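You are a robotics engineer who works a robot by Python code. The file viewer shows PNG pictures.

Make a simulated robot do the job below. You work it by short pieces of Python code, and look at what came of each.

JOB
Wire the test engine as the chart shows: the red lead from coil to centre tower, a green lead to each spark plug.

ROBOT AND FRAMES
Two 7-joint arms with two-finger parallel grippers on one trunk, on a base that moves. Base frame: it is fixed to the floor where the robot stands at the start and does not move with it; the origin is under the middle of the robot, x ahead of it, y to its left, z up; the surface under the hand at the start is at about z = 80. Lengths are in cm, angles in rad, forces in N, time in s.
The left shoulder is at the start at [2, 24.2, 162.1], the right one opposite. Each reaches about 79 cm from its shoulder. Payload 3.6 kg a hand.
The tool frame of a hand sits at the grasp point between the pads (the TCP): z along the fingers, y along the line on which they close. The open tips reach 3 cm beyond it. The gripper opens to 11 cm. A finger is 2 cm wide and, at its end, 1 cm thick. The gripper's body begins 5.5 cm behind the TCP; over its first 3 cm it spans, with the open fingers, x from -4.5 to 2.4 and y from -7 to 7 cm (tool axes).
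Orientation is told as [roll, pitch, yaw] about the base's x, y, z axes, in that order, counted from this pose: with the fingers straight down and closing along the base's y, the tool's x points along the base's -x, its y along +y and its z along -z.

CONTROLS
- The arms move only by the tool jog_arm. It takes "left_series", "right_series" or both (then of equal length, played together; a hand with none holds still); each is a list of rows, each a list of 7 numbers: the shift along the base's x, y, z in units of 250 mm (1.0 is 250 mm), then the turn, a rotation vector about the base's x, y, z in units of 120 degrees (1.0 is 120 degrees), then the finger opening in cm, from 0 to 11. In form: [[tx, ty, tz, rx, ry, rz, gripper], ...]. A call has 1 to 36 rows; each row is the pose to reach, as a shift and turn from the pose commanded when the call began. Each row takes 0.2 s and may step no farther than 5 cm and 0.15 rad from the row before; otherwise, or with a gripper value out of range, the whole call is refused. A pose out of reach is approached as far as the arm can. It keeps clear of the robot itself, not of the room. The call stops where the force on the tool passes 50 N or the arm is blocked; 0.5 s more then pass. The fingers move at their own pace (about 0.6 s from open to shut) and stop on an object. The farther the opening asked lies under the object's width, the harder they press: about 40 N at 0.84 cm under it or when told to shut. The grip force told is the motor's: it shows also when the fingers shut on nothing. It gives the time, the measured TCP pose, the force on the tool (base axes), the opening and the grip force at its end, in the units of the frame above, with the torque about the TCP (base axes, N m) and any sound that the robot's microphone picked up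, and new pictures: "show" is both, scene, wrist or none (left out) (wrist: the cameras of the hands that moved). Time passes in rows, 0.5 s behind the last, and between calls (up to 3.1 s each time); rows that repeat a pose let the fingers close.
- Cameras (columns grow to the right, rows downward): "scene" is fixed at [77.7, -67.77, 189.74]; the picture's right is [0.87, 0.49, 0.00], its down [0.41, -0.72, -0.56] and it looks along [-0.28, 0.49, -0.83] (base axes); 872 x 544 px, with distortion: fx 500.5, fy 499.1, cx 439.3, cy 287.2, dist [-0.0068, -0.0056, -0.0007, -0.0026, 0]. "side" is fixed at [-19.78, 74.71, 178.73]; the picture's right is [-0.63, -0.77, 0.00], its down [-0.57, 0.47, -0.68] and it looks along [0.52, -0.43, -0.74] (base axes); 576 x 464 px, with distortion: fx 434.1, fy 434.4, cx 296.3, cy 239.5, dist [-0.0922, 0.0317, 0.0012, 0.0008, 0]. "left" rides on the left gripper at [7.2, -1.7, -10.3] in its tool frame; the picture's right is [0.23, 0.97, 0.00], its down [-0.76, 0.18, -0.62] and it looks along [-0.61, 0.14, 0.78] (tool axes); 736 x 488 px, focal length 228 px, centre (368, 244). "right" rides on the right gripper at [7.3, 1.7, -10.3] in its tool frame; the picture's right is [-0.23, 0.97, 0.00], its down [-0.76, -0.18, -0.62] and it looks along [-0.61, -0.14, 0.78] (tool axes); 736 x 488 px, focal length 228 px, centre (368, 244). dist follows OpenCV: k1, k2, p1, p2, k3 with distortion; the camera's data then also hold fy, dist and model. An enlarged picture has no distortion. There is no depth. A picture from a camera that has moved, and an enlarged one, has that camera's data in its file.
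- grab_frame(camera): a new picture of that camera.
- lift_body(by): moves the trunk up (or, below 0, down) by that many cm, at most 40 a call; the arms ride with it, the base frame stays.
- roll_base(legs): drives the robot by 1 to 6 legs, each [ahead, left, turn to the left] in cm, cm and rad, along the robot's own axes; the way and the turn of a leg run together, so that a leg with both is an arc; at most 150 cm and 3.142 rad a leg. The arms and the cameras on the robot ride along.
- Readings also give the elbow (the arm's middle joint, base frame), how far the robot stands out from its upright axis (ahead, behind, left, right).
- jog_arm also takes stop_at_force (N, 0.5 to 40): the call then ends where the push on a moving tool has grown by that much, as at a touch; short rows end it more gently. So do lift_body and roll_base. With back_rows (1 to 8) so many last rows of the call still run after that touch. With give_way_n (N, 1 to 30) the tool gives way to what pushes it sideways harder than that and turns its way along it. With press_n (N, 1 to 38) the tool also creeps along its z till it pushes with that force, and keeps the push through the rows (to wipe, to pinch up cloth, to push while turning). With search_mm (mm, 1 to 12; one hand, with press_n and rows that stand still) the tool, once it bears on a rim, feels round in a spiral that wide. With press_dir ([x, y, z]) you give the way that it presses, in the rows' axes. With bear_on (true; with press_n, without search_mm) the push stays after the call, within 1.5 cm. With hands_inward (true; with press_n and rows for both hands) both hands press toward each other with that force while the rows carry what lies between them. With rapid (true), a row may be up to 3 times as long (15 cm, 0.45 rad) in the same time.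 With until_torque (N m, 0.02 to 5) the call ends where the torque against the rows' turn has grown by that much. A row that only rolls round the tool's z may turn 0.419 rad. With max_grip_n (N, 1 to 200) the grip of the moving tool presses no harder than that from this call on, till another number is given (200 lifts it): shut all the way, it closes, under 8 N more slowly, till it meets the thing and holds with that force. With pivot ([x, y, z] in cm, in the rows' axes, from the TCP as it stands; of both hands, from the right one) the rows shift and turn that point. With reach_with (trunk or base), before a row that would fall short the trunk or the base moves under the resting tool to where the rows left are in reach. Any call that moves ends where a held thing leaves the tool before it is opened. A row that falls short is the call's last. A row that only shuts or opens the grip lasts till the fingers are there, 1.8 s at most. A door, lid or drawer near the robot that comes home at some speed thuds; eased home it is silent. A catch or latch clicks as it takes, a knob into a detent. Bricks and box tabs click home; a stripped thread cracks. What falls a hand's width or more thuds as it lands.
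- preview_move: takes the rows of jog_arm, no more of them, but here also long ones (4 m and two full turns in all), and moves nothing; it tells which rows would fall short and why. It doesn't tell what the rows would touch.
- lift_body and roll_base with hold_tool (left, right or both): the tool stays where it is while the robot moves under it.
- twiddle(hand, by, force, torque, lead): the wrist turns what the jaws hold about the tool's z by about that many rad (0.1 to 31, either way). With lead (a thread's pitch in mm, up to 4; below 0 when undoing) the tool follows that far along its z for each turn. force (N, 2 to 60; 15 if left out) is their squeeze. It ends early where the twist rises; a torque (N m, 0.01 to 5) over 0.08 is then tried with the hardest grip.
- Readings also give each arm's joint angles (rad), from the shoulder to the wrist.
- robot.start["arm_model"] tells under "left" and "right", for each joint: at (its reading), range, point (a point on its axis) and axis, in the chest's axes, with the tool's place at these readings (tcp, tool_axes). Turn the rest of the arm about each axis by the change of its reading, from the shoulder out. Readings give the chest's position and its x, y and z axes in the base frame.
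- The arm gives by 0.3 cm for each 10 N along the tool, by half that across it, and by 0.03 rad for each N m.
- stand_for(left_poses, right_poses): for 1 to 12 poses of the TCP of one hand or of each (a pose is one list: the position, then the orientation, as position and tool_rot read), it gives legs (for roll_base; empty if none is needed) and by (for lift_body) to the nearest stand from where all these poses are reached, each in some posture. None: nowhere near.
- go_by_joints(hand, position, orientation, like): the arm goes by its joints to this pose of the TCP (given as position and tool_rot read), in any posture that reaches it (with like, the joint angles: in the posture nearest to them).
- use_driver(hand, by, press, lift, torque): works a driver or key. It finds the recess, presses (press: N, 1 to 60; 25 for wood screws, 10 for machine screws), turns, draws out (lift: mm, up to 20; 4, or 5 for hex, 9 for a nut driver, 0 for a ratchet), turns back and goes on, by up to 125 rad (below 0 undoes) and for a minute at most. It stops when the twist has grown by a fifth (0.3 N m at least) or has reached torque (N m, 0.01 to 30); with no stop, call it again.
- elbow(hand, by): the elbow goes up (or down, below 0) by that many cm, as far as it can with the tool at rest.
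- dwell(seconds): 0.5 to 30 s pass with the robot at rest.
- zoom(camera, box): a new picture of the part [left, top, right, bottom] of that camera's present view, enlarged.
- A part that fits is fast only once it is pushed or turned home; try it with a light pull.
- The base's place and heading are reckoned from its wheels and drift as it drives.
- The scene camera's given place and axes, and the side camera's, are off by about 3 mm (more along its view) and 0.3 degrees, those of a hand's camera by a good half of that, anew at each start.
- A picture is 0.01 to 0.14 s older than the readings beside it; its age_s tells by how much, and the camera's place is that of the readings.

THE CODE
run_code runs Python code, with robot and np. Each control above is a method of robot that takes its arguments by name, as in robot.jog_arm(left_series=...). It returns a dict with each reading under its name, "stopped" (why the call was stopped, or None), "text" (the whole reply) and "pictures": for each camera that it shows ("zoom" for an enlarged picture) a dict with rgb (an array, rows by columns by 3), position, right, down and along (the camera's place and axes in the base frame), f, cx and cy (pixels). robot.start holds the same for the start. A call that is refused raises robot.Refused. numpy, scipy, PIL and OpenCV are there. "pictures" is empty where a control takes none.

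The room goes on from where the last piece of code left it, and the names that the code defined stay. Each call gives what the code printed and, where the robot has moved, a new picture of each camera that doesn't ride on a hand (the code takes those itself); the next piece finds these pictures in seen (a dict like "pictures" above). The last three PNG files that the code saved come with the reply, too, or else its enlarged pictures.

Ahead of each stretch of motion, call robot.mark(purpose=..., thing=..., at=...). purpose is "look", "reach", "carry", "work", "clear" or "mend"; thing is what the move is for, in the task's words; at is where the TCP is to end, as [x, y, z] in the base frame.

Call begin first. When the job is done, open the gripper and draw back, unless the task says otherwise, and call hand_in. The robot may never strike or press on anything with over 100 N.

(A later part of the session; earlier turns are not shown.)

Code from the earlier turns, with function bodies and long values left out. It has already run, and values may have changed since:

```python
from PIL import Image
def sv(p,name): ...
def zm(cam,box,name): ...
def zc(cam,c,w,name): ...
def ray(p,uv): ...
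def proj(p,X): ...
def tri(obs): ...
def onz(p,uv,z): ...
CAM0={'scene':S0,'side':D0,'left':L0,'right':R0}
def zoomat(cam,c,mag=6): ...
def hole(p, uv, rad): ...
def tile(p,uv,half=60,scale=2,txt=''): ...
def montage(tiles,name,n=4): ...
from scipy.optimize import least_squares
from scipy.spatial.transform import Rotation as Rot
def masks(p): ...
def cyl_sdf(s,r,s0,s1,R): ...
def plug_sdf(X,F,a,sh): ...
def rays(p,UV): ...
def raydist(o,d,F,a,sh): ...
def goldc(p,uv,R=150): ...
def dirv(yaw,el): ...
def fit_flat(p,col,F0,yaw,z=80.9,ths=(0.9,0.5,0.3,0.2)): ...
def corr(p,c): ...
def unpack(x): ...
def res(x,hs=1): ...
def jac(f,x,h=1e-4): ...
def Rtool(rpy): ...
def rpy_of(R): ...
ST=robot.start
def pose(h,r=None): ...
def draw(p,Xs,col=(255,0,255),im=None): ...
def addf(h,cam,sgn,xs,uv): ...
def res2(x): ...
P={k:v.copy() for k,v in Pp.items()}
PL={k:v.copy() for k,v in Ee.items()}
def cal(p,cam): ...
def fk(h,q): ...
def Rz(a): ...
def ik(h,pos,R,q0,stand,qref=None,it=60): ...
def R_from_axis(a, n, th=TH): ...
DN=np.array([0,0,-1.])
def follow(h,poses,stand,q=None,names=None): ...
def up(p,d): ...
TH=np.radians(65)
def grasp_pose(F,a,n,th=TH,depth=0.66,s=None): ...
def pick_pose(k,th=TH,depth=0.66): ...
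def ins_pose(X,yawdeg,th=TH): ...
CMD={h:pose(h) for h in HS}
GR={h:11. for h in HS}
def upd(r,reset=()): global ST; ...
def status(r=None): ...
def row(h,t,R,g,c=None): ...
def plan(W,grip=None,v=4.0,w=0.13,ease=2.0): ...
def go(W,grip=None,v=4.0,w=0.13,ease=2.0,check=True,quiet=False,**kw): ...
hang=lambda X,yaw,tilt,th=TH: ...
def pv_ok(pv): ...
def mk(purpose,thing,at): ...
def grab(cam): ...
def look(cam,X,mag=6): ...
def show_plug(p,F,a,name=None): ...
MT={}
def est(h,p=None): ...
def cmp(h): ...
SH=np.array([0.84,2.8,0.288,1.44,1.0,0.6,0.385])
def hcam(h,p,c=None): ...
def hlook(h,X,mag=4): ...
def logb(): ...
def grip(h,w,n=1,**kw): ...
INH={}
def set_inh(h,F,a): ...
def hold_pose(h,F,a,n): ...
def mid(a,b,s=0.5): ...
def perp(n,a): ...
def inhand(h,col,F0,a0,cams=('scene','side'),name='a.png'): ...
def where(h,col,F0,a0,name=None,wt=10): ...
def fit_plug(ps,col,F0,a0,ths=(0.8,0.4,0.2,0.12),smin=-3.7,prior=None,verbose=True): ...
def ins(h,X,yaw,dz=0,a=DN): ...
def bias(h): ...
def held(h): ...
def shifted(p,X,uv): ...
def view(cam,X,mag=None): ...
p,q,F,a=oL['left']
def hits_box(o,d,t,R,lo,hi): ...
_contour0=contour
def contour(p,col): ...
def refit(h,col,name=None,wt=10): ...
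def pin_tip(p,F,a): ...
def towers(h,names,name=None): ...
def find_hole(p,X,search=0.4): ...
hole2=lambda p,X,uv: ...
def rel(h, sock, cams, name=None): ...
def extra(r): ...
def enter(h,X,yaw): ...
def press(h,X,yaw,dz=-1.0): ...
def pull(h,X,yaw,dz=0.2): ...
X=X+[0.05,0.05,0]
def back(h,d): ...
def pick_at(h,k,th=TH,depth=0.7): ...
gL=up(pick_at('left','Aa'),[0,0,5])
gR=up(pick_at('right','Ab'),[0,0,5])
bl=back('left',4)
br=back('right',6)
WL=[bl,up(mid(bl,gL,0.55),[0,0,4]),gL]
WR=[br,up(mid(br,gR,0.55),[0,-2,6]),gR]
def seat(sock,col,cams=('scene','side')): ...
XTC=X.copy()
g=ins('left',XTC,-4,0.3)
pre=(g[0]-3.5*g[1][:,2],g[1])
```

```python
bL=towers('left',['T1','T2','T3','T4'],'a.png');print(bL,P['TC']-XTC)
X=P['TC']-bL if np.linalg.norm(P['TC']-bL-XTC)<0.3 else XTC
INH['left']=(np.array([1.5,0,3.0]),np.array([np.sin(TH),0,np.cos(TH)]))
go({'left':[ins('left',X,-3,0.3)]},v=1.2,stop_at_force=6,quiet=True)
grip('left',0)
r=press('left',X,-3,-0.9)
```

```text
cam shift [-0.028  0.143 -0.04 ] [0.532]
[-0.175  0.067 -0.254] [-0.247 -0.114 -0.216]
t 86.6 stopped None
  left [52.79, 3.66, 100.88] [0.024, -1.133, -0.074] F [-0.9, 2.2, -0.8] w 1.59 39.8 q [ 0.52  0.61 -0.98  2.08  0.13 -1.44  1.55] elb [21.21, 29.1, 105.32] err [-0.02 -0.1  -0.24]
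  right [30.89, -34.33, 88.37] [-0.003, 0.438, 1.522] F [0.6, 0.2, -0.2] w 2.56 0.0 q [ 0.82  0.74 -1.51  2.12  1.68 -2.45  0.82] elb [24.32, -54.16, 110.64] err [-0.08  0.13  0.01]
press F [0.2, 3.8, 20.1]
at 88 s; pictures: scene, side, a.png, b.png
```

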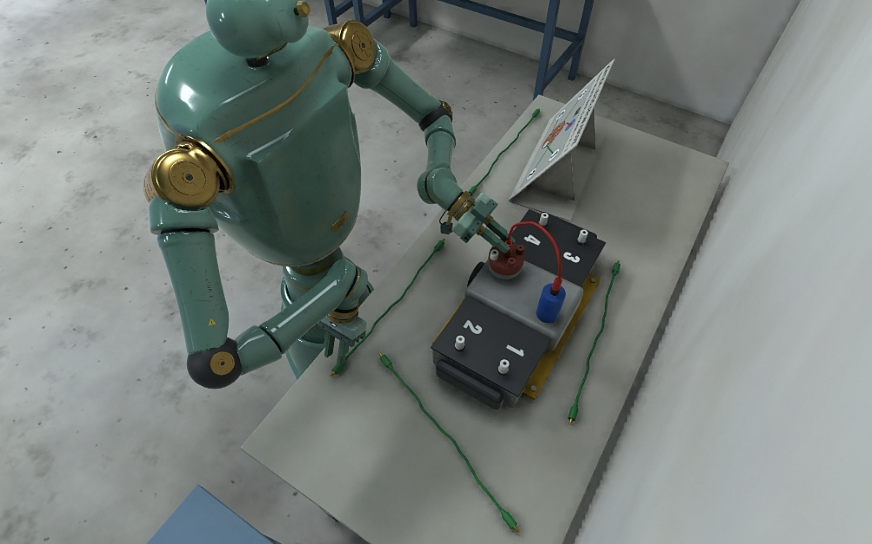

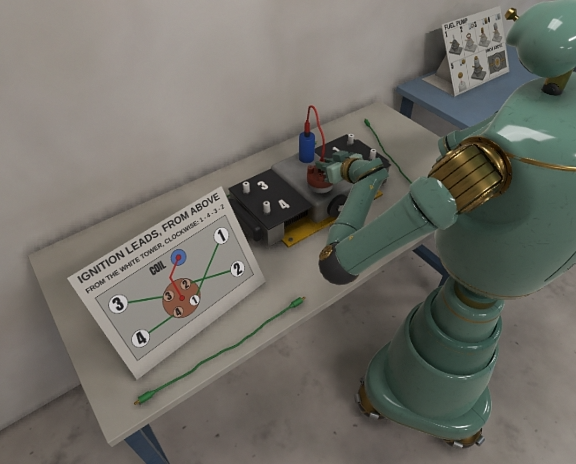

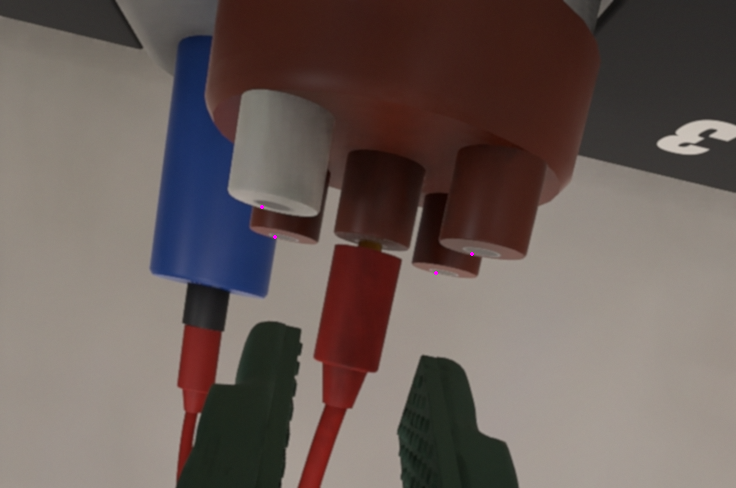

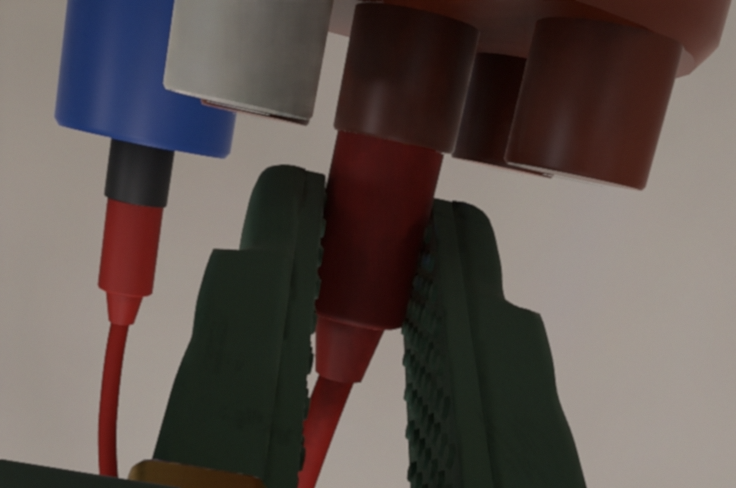

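```python
X=X+[0,0.12,0]
mk('work','red lead in centre tower',ins('left',X,-3,0.1)[0])
pull('left',X,-3,0.1)
```

```text
pull F [-1.6, 0.7, 1.3]
at 89 s; pictures: scene, side, c.png
```

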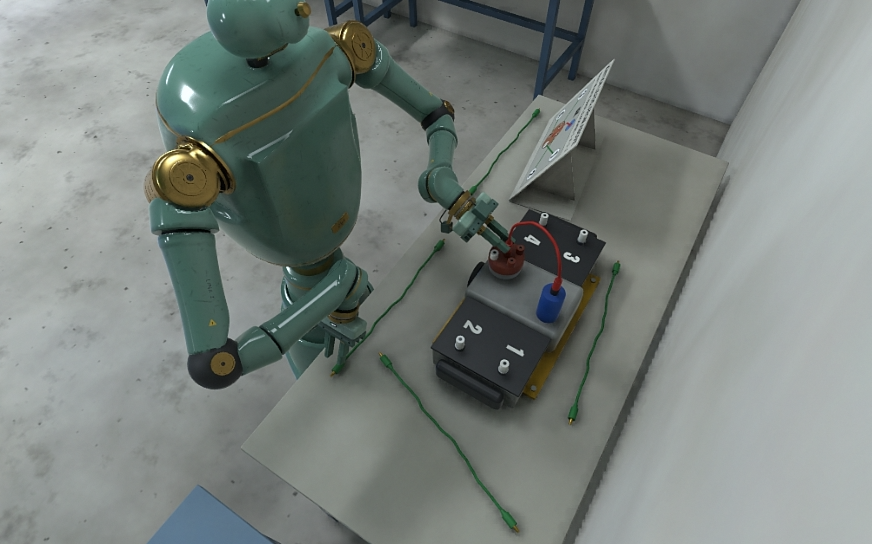

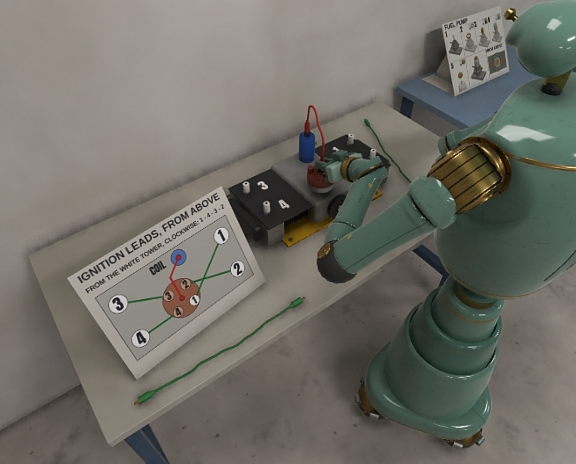

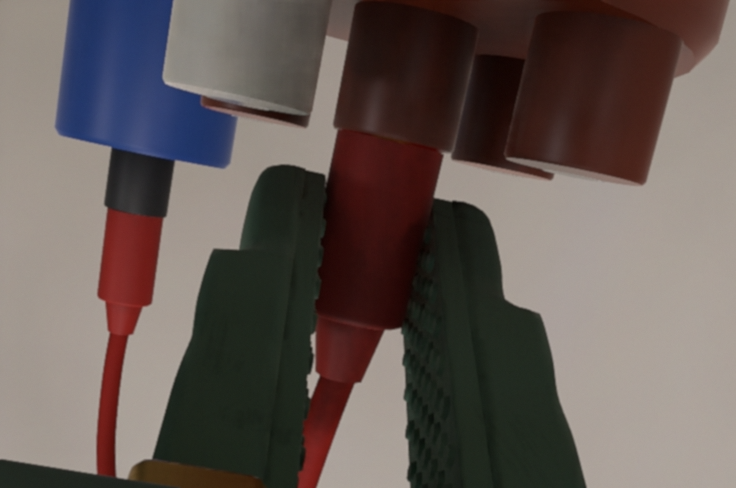

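```python
r=robot.dwell(seconds=0.5);upd(r);status();sv(hlook('left',X+[0,0,1.5],4),'c.png')
```

```text
t 89.6 stopped None
  left [52.64, 3.61, 100.57] [0.01, -1.135, -0.064] F [-1.7, 1.7, -0.9] w 1.54 39.7 q [ 0.53  0.62 -0.99  2.08  0.13 -1.42  1.56] elb [20.84, 29.68, 105.47] err [-0.17 -0.27 -0.35]
  right [30.91, -34.35, 88.36] [-0.003, 0.438, 1.522] F [0.2, 0.4, 0.1] w 2.56 0.1 q [ 0.82  0.74 -1.51  2.12  1.68 -2.45  0.82] elb [24.65, -53.92, 110.61] err [-0.06  0.11 -0.  ]
at 90 s; pictures: scene, side, c.png
```

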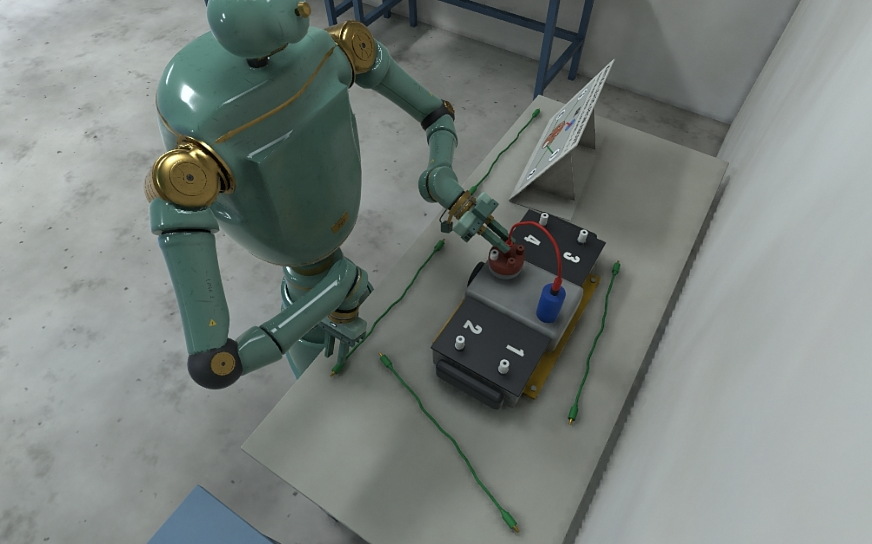

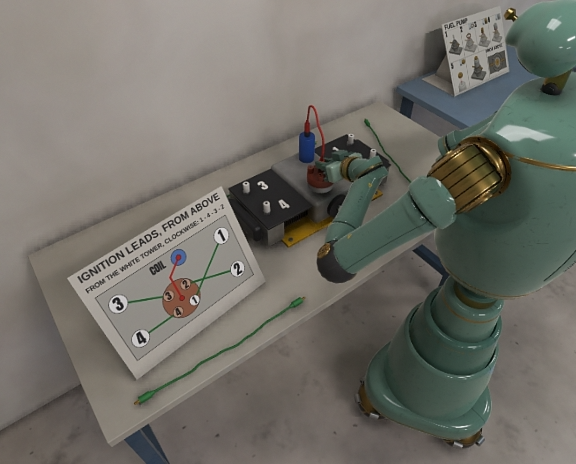

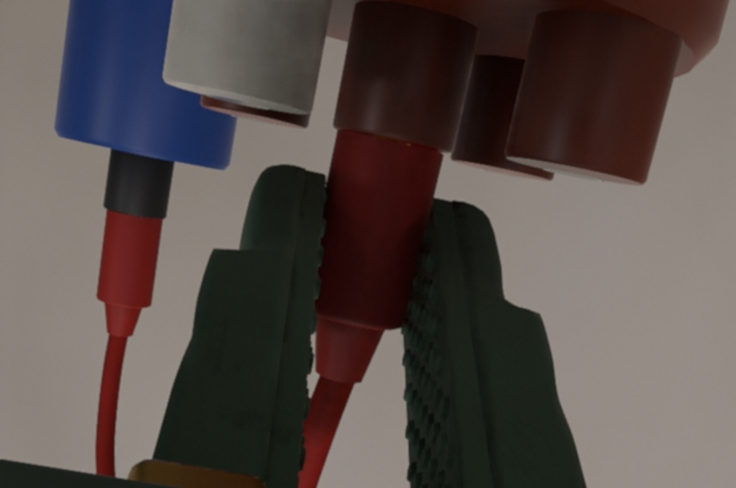

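```python
mk('clear','red lead',CMD['left'][0]);grip('left',2.4)
gL=up(pick_at('left','Aa'),[0,0,5]);bl=back('left',4)
mk('reach','green lead for spark plug 2',gL[0])
go({'left':[bl,up(mid(bl,gL,0.55),[0,0,4]),gL]},quiet=True);logb()
def table_plug(h,k,col='G',name=None):
    e=PL[k];a0=dirv(e[3],0);F0=e[:3]-bias(h);p=hlook(h,F0-1.2*a0,5)
    t,R=CMD[h];p['fingers2']=(t,R,ST[h+'_grip_width']/2)
    F,a=fit_plug([p],col,F0,a0,ths=(0.8,0.4,0.2,0.1,0.06),prior=lambda F,a:np.repeat([a[2]],30))
    print(h,k,F,a,'d',F-F0);im=show_plug(p,F,a,name);return F,dirv(np.arctan2(a[1],a[0]),0)
def contour(p,col):
    U=_contour0(p,col)
    for key in('fingers','fingers2'):
        if key in p:
            t,R,m=p[key];y0=0.8
            if key=='fingers2':y0=m;m=0.12
            o,d=rays(p,U)
            U=U[~(hits_box(o,d,t,R,[-1-m,y0-m,-6],[1+m,y0+1.6,3+m])|hits_box(o,d,t,R,[-1-m,-y0-1.6,-6],[1+m,-y0+m,3+m]))]
    return U
FL,aL=table_plug('left','Aa',name='a.png');FR,aR=table_plug('right','Ab',name='b.png')
montage(seat('TC','R'),'c.png')
```

```text
t 90.2 stopped None
  left [52.68, 3.58, 100.53] [0.01, -1.132, -0.065] F [0.0, 0.2, 0.2] w 2.35 0.0 q [ 0.53  0.62 -0.99  2.08  0.13 -1.42  1.56] elb [20.84, 29.68, 105.47] err [-0.13 -0.3  -0.39]
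  right [30.92, -34.37, 88.34] [-0.003, 0.438, 1.522] F [0.2, 0.4, -0.5] w 2.56 0.1 q [ 0.82  0.74 -1.51  2.12  1.68 -2.45  0.82] elb [24.65, -53.92, 110.61] err [-0.05  0.09 -0.02]
  fit n [164] med 0.004
left Aa [33.371 10.484 80.866] [ 0.052  0.999 -0.001] d [-0.071  0.049 -0.151]
  fit n [168] med 0.004
right Ab [ 30.653 -37.032  80.513] [-0.054 -0.999 -0.002] d [-0.138 -0.043 -0.301]
TC gap [np.float64(0.86), np.float64(-0.02)]
at 95 s; pictures: scene, side, a.png, b.png, c.png
```

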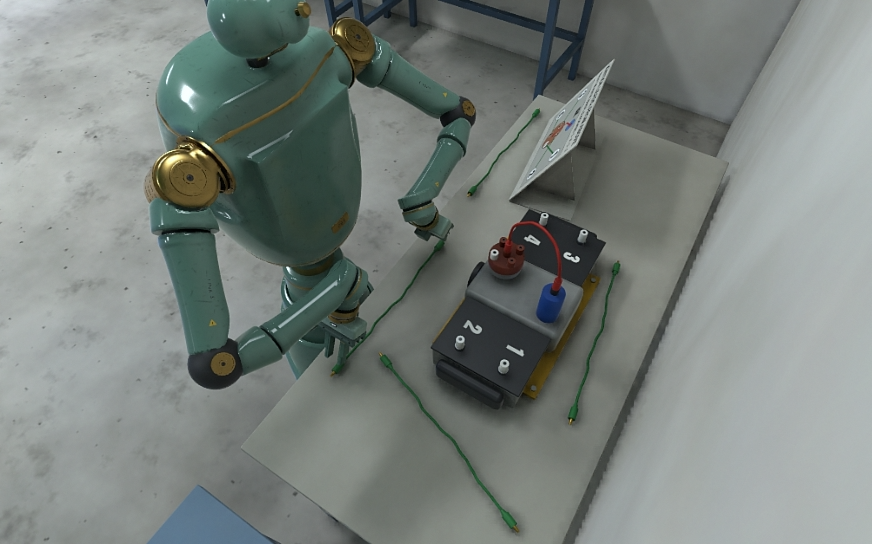

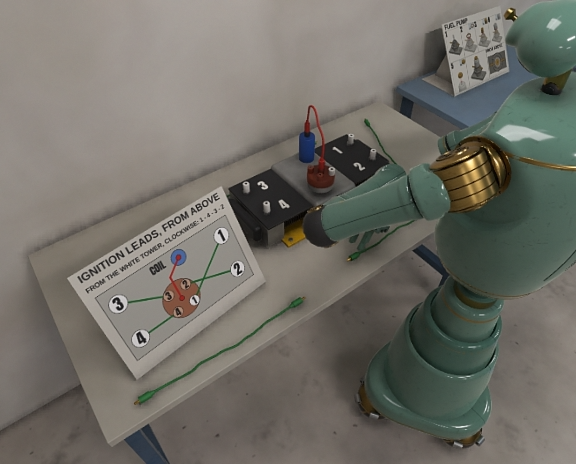

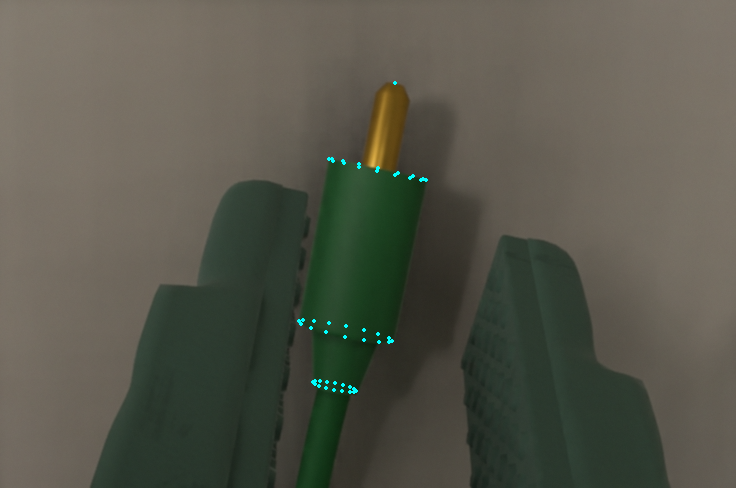

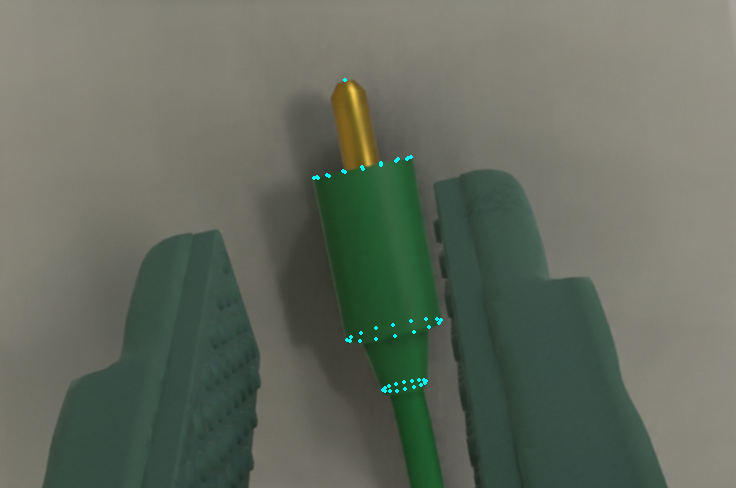

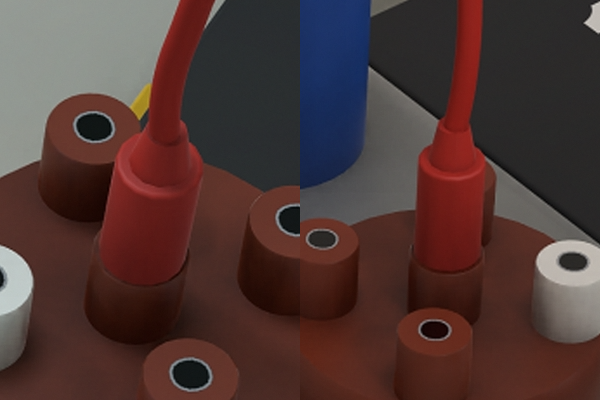

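```python
def along_ray(h,F,z):
    o=CMD[h][0]+CMD[h][1]@MT[h][0];return o+(F-o)*(z-o[2])/(F[2]-o[2])
FL=along_ray('left',FL,80.95);FR=along_ray('right',FR,80.72)
gL=grasp_pose(FL,aL,DN,depth=0.7);gR=grasp_pose(FR,aR,DN,depth=0.7)
mk('reach','green lead for spark plug 2',gR[0])
go({'left':[gL],'right':[gR]},{'left':3.0,'right':3.0},v=1.6)
def grip2(wl,wr,**kw):
    r=robot.jog_arm(left_series=[[0,0,0,0,0,0,wl]],right_series=[[0,0,0,0,0,0,wr]],**kw);upd(r);GR['left']=wl;GR['right']=wr;status();return r
assert max(ST['left_force'][2],ST['right_force'][2])<5
grip2(0,0);logb()
set_inh('left',FL,aL);set_inh('right',FR,aR)
for h,n in(('left','a.png'),('right','b.png')):
    F,a=refit(h,'G',n);set_inh(h,F,a)
```

```text
rows 6
t 96.1 stopped None
  left [33.09, 7.73, 83.13] [-0.003, 0.439, -1.624] F [0.0, 0.2, 0.9] w 3.07 0.1 q [ 0.76  0.55 -1.54  1.87  1.47 -2.31  0.61] elb [25.49, 26.82, 107.46] err [-0.14 -0.16 -0.26]
  right [30.71, -34.3, 83.06] [-0.001, 0.439, 1.523] F [0.5, 0.4, 0.7] w 3.01 0.1 q [ 0.7   0.69 -1.49  1.97  1.43 -2.28  0.64] elb [22.66, -53.03, 108.11] err [-0.07  0.14 -0.1 ]
t 96.6 stopped None
  left [33.13, 7.72, 83.13] [-0.001, 0.439, -1.624] F [0.7, 0.0, 1.2] w 1.52 39.8 q [ 0.76  0.55 -1.54  1.87  1.47 -2.31  0.61] elb [25.49, 26.82, 107.46] err [-0.1  -0.17 -0.26]
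  right [30.74, -34.27, 83.17] [0.0, 0.435, 1.522] F [-0.5, 0.3, 1.7] w 1.54 40.1 q [ 0.69  0.7  -1.49  1.97  1.43 -2.28  0.64] elb [22.54, -52.65, 108.13] err [-0.04  0.17  0.01]
in hand left (array([1.319, 0.   , 3.309]), array([ 0.906, -0.   ,  0.423])) 65.0
in hand right (array([ 1.319, -0.   ,  3.309]), array([ 0.906, -0.   ,  0.423])) 65.0
  fit n [177] med 0.003
moved in hand [-0.002 -0.072  0.062] [-0.005  0.     0.003]
in hand left (array([1.281, 0.002, 3.223]), array([ 0.908, -0.005,  0.42 ])) 65.18107579688416
  fit n [190] med 0.003
moved in hand [-0.002 -0.066 -0.044] [-0.01   0.001 -0.007]
in hand right (array([ 1.361, -0.001,  3.377]), array([0.903, 0.01 , 0.429])) 64.5714077557526
at 97 s; pictures: scene, side, a.png, b.png
```

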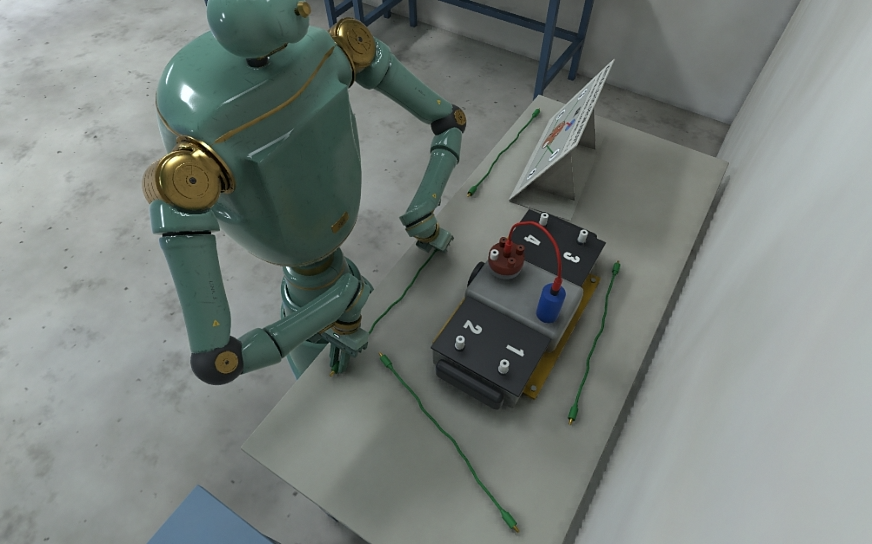

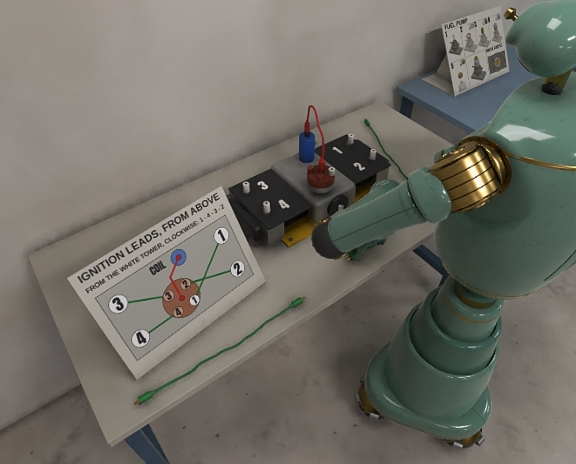

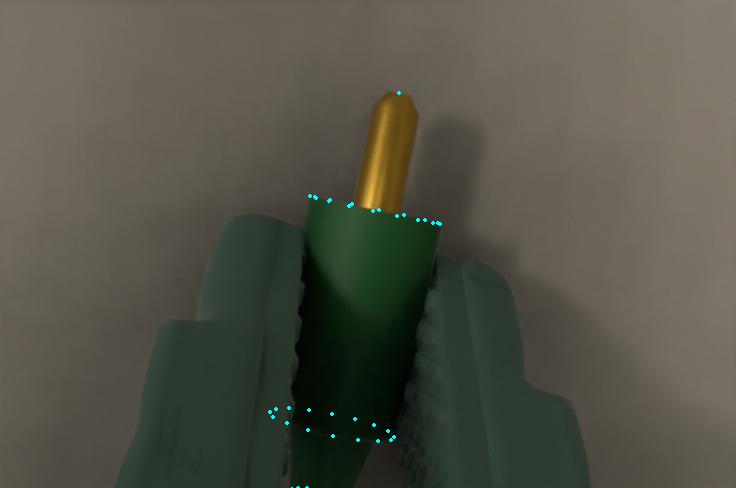

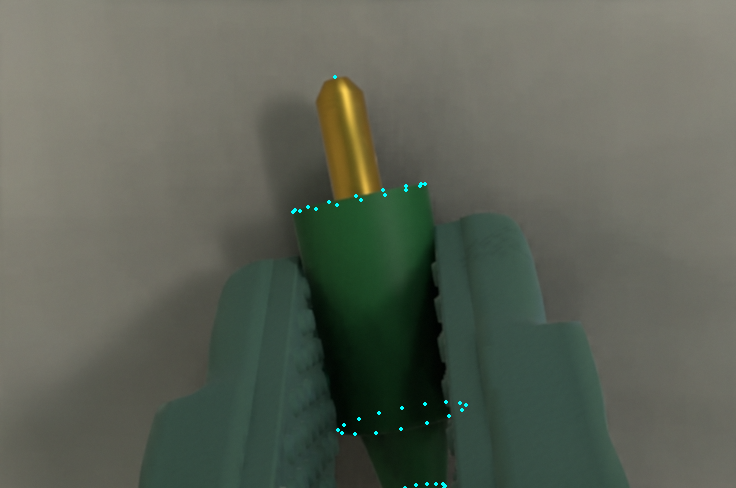

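```python
def ax(sgn,phi): return np.array([0,sgn*np.cos(np.radians(phi)),-np.sin(np.radians(phi))])
WL=[hold_pose('left',[36.5,9.3,88],ax(1,15),[0.45,0,-0.9]),hold_pose('left',[45.5,6,100],ax(1,50),[1,0,-0.4]),ins('left',[49.5,0,104],3)]
WR=[hold_pose('right',[35,-36,88],ax(-1,15),[0.45,0,-0.9]),hold_pose('right',[46.5,-31,97.5],ax(-1,50),[1,0,-0.4]),ins('right',P['P2']-bias('right'),12,4.5)]
mk('carry','green lead for spark plug 2',WR[-1][0])
go({'left':WL,'right':WR},v=3);logb()
F,a=refit('right','G','a.png');set_inh('right',F,a)
sv(look('side',P['P2']+[0,0,3]),'b.png');sv(look('scene',P['P2']+[0,0,3]),'c.png')
```

```text
rows 21
t 101.4 stopped None
  left [46.88, -0.49, 106.29] [0.021, -1.138, 0.024] F [-0.3, 0.5, 0.0] w 1.52 40.5 q [ 0.56  0.47 -1.08  2.29  0.27 -1.99  1.76] elb [22.36, 25.0, 104.42] err [-0.24 -0.36 -0.23]
  right [52.96, -20.85, 100.19] [-0.033, -1.127, 0.244] F [-0.1, -0.6, -0.2] w 1.51 40.2 q [ 0.66  0.59 -1.15  2.02  0.15 -1.32  1.53] elb [23.55, -50.2, 107.09] err [ 0.06  0.09 -0.14]
  fit n [188] med 0.004
moved in hand [-0.088 -0.035  0.009] [ 0.005 -0.01   0.   ]
in hand right (array([ 1.393, -0.016,  3.289]), array([ 0.902, -0.   ,  0.432])) 64.43255356233902
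at 101 s; pictures: scene, side, a.png, b.png, c.png
```

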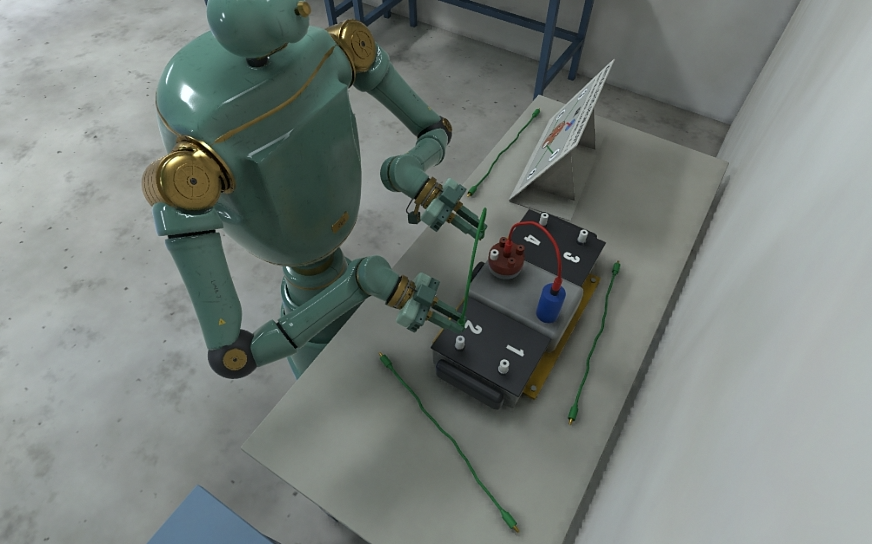

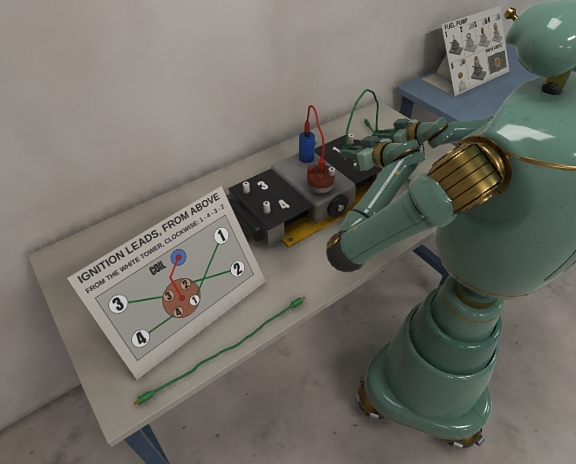

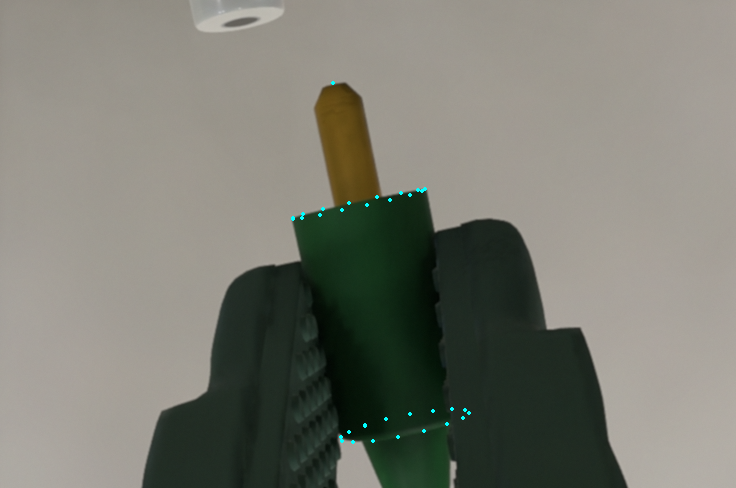

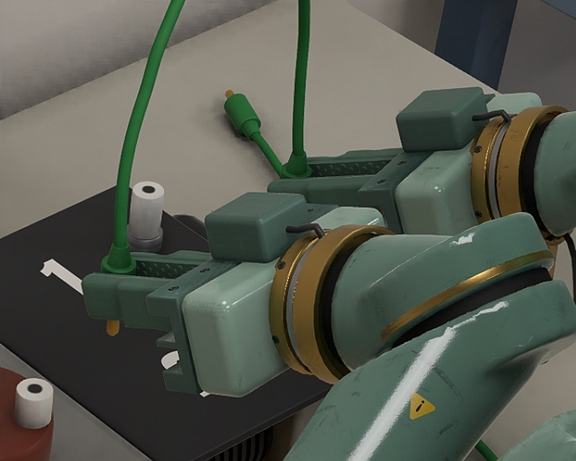

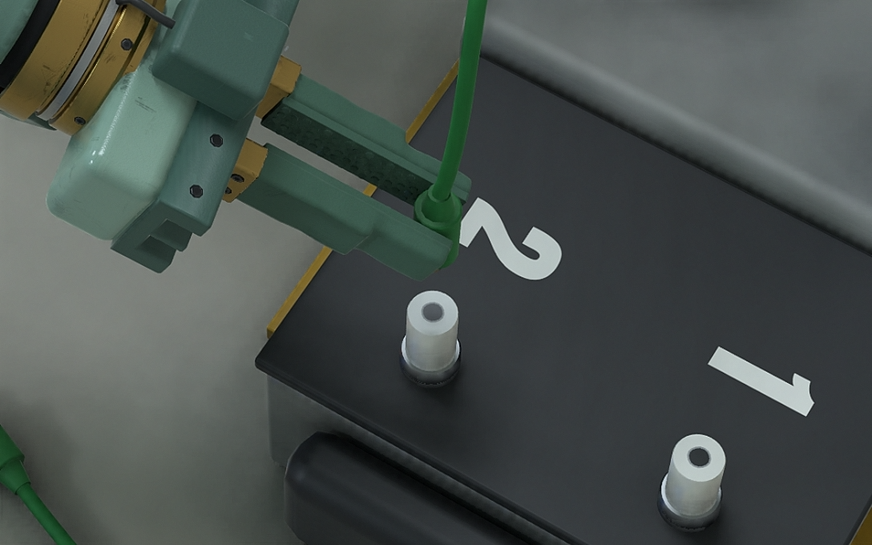

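```python
def locate(h,sock,others=(),fixed=(),pins=(),col='G',name='a.png',search=0.5):
    # small rigid offset (about the pin) of the hand's command frame against the world
    F,a=held(h);b0=bias(h);tip=F+1.2*a;ob=[];fx=[];tl=[]
    for k in (sock,)+tuple(others):
        p=hlook(h,P[k]-b0,6);uv,s=find_hole(p,P[k]-b0,search);ob.append((ray(p,uv),P[k]));tl.append(tile(p,uv,80,2,'%s %.2f'%(k,s)))
    for cam in fixed:
        p=look(cam,F+b0-a,10);p['fingers']=(CMD[h][0]+b0,CMD[h][1],0.15)
        F1,a1=fit_plug([p],col,F+b0,a,ths=(0.4,0.2,0.1),smin=-4.3,prior=lambda F_,a_:np.r_[np.repeat(a_-a,20),np.repeat((F_-F-b0)@p['along'],3)],verbose=False)
        fx.append((ray(p,proj(p,F1-2.8*a)),F-2.8*a,0.08));q=dict(p);q['rgb']=np.asarray(show_plug(p,F1,a1));tl.append(tile(q,proj(p,F1-2*a),80,2,cam))
    for cam in pins:
        p=look(cam,F+b0+a,8);uv=pin_tip(p,F+b0,a);fx.append((ray(p,uv),tip,0.05));tl.append(tile(p,uv,80,2,cam))
    def f(x):
        R=Rot.from_rotvec(x[3:]).as_matrix();T=lambda Y:R@(Y-tip)+tip+x[:3];r=[(x[:3]-b0)/0.2,x[3:]/0.004]
        for (o,d),X in ob:r.append(np.cross(X-T(o),R@d)/0.025)
        for (o,d),Y,s in fx:r.append(np.cross(T(Y)-o,d)/s)
        return np.concatenate(r)
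    so=least_squares(f,np.r_[b0,0,0,0]);b=so.x[:3];sd=np.sqrt(np.diag(np.linalg.inv(so.jac.T@so.jac)))[:3]
    print(h,'b',b,'sd',sd,'b0',b0,'rot',so.x[3:],'res',np.linalg.norm(so.fun.reshape(-1,3),axis=1),'tip-sock',tip+b-P[sock])
    montage(tl,name);return b
bR=locate('right','P2',['P1'],['scene']);sv(grab('right'),'b.png');sv(grab('left'),'c.png')
```

```text
right b [-0.03   0.18   0.021] sd [0.071 0.025 0.034] b0 [-0.009  0.069 -0.001] rot [ 0.     0.003 -0.   ] res [0.576 0.723 0.465 0.461 0.258] tip-sock [-0.11   0.039  3.337]
at 101 s; pictures: a.png, b.png, c.png
```

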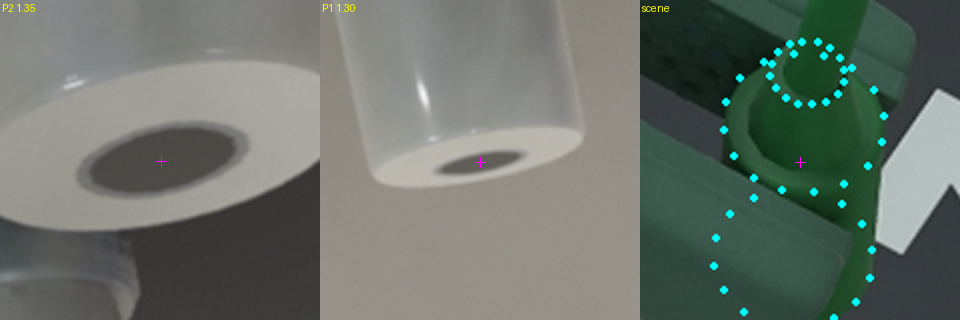

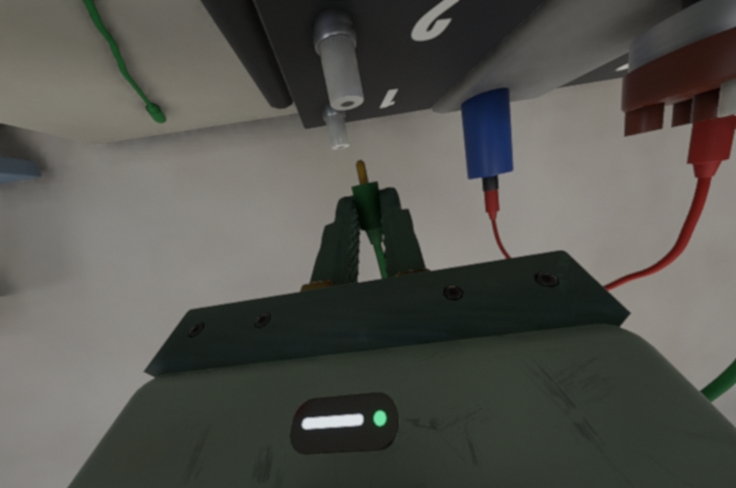

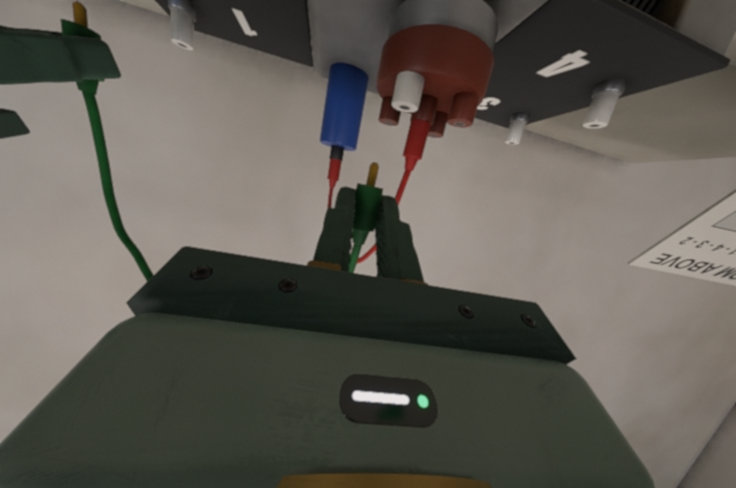

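```python
def plug_in(h,X,yaw,thing,dz=-1.0,dp=0.15):
    mk('work',thing,ins(h,X,yaw,0)[0])
    r=enter(h,X,yaw);f=np.array(ST[h+'_force'])
    if r['stopped'] or f[2]>5: print('NOT ENTERED');return None
    X=X+np.r_[np.clip(f[:2]*0.025,-.1,.1),0]
    r=press(h,X,yaw,dz)
    if r['stopped'] or 'snap' not in r['text']: print('NO SNAP');return X
    pull(h,X,yaw,dp);return X
X=plug_in('right',P['P2']-bR,12,'green lead into spark plug 2')
```

```text
enter F [1.1, -0.3, 2.9]
  >> heard: snap
press F [-2.3, -2.5, 20.7]
pull F [-0.5, 0.9, -3.4]
at 107 s; pictures: scene, side, a.png, b.png, c.png
```

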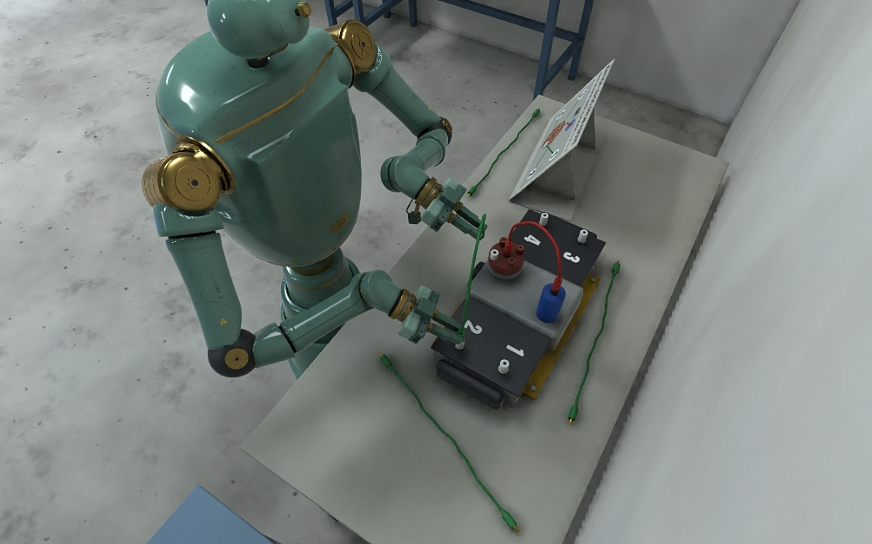

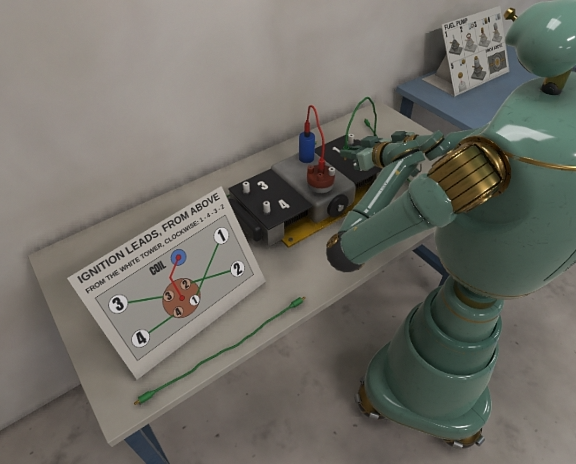

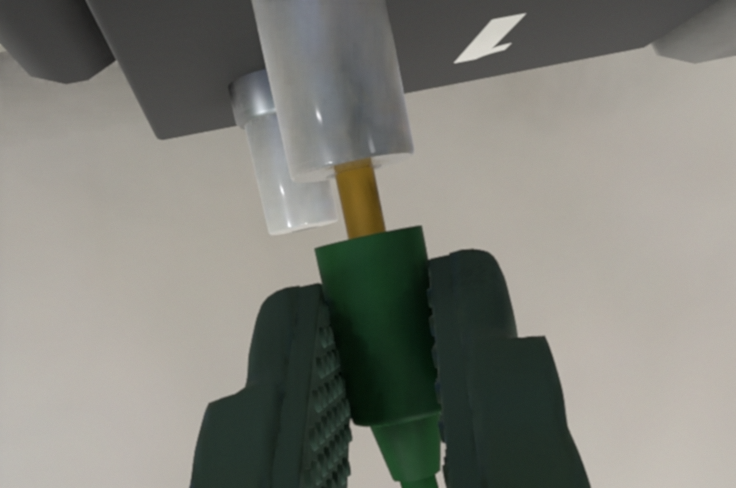

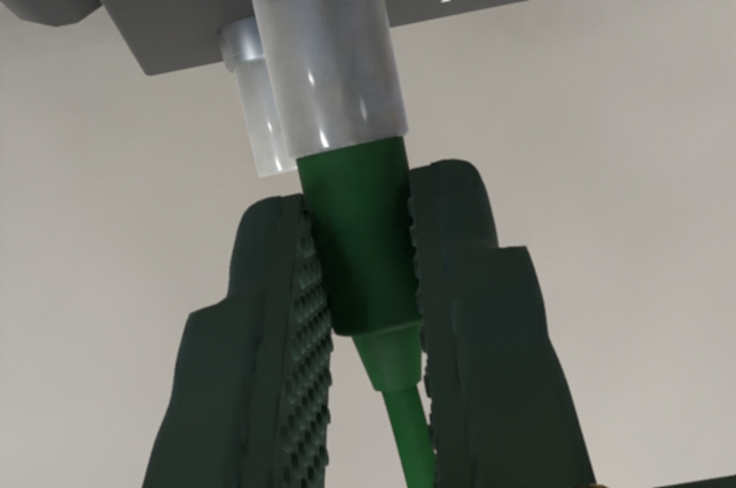

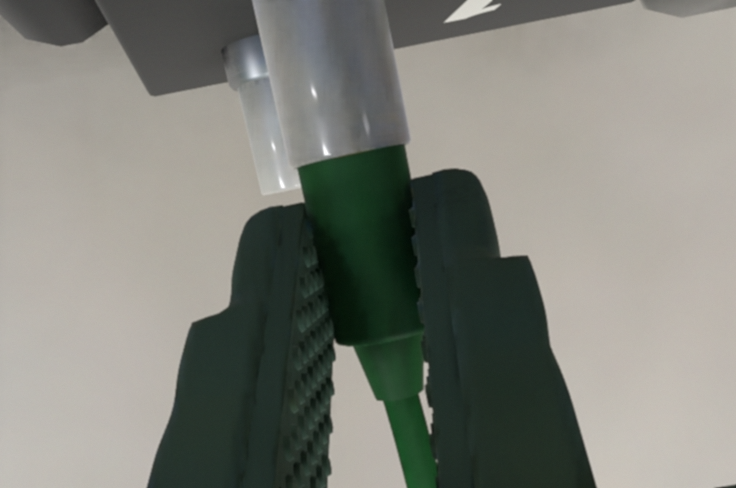

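```python
mk('clear','green lead for spark plug 2',CMD['right'][0]);grip('right',2.8)
def find_end(k,cam,uv,yaw0,name=None):
    c=cal(CAM0[cam],cam);X=onz(c,uv,80.8);p=look(cam,X,8)
    x,U,e=fit_flat(p,'G',X+1.3*dirv(yaw0,0),yaw0,80.8,ths=(1.2,0.7,0.4,0.2));PL[k]=np.r_[x[:2],80.8,x[2],0];print(k,PL[k],e,len(U))
    if name:show_plug(p,PL[k][:3],dirv(x[2],0),name)
find_end('Ba','scene',(385,361),2.65,'a.png')
gR=up(pick_at('right','Ba'),[0,0,6]);br=back('right',5)
WR=[br,up(mid(br,gR),[0,0,3]),gR]
WL=[ins('left',[50.5,-0.5,104],8),ins('left',[54.5,-2,103.5],30),ins('left',P['T2']-bias('left'),45,3.7)]
mk('carry','green lead for spark plug 2',WL[-1][0])
go({'left':WL,'right':WR},v=3);logb()
F,a=refit('left','G');set_inh('left',F,a)
sv(grab('left'),'b.png');sv(look('scene',P['T2']+[0,0,3],5),'c.png')
```

```text
t 107.3 stopped None
  left [46.88, -0.45, 106.21] [0.021, -1.135, 0.022] F [0.6, -0.3, 0.1] w 1.52 39.5 q [ 0.56  0.47 -1.08  2.29  0.27 -1.99  1.76] elb [22.52, 24.82, 103.69] err [-0.24 -0.32 -0.31]
  right [53.07, -20.95, 95.98] [-0.004, -1.126, 0.217] F [-0.2, -0.3, -0.3] w 2.82 0.1 q [ 0.63  0.58 -1.2   1.91  0.01 -1.2   1.59] elb [22.58, -50.03, 106.0] err [0.02 0.06 0.03]
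Ba [ 38.546 -27.904  80.8     2.741   0.   ] 0.015982606140606717 127
rows 17
t 111.1 stopped None
  left [55.18, -0.18, 104.19] [0.021, -1.133, 0.763] F [-0.1, 0.7, 0.8] w 1.52 40.3 q [ 0.61 -0.08 -0.81  1.56  0.02 -2.33  2.1 ] elb [24.95, 8.54, 103.4] err [-0.2  -0.13 -0.21]
  right [40.83, -28.72, 89.16] [0.0, 0.437, -0.396] F [0.6, 0.4, -0.8] w 2.82 0.1 q [ 0.73  0.57 -0.96  1.57  2.01 -2.17  1.95] elb [25.75, -49.73, 108.13] err [-0.11  0.26 -0.08]
  fit n [180] med 0.005
moved in hand [-0.046 -0.034  0.004] [-0.006  0.004  0.   ]
in hand left (array([1.301, 0.011, 3.17 ]), array([0.908, 0.002, 0.419])) 65.25740769296378
at 111 s; pictures: scene, side, a.png, b.png, c.png
```

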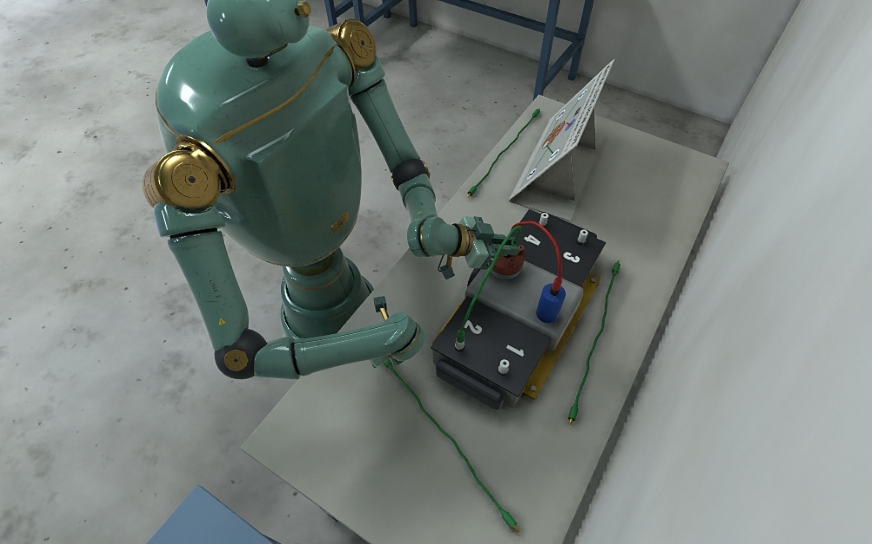

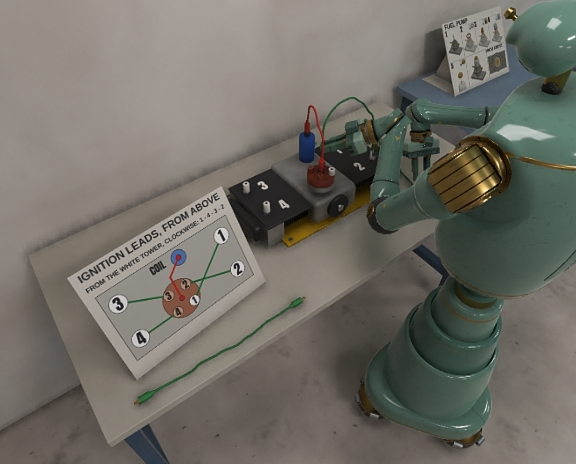

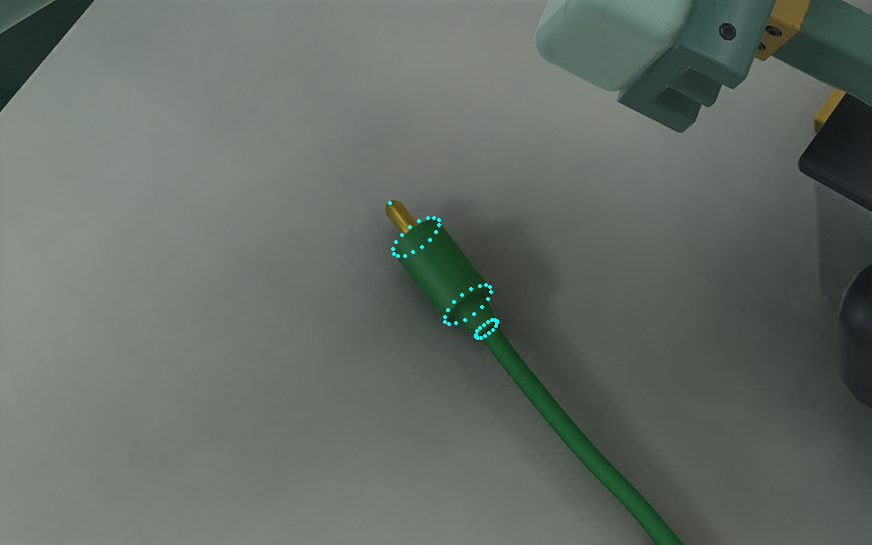

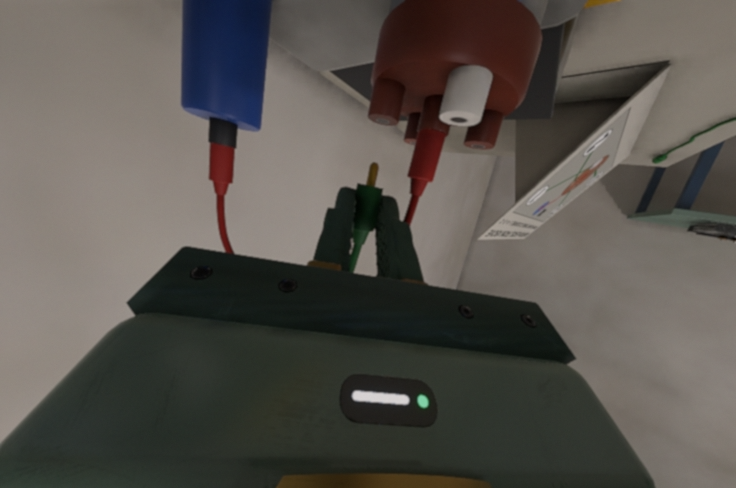

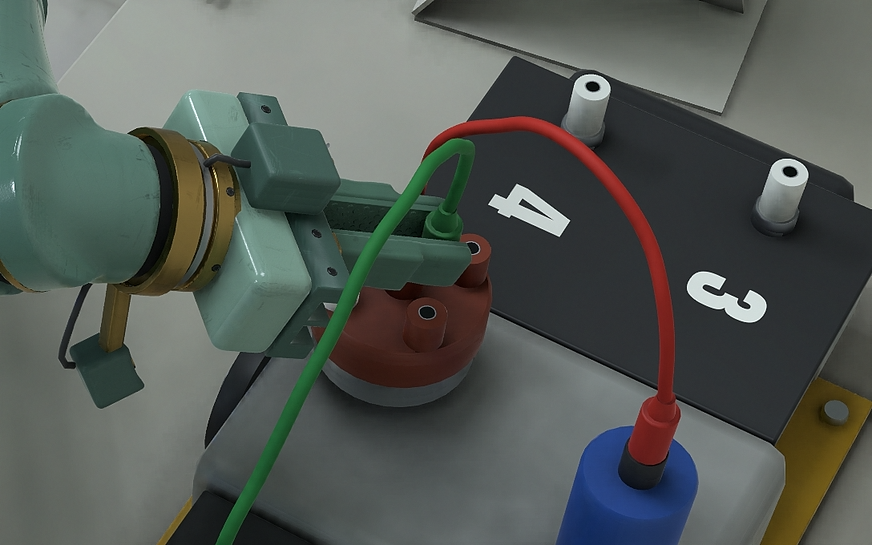

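```python
bL=locate('left','T2',['T1','T4'],['scene'],search=0.35)
```

```text
left b [-0.178 -0.238 -0.147] sd [0.032 0.058 0.025] b0 [-0.164 -0.213 -0.221] rot [ 0.     0.002 -0.001] res [0.397 0.56  0.482 0.797 0.313 0.601] tip-sock [-0.052 -0.004  2.6  ]
at 111 s; pictures: a.png
```

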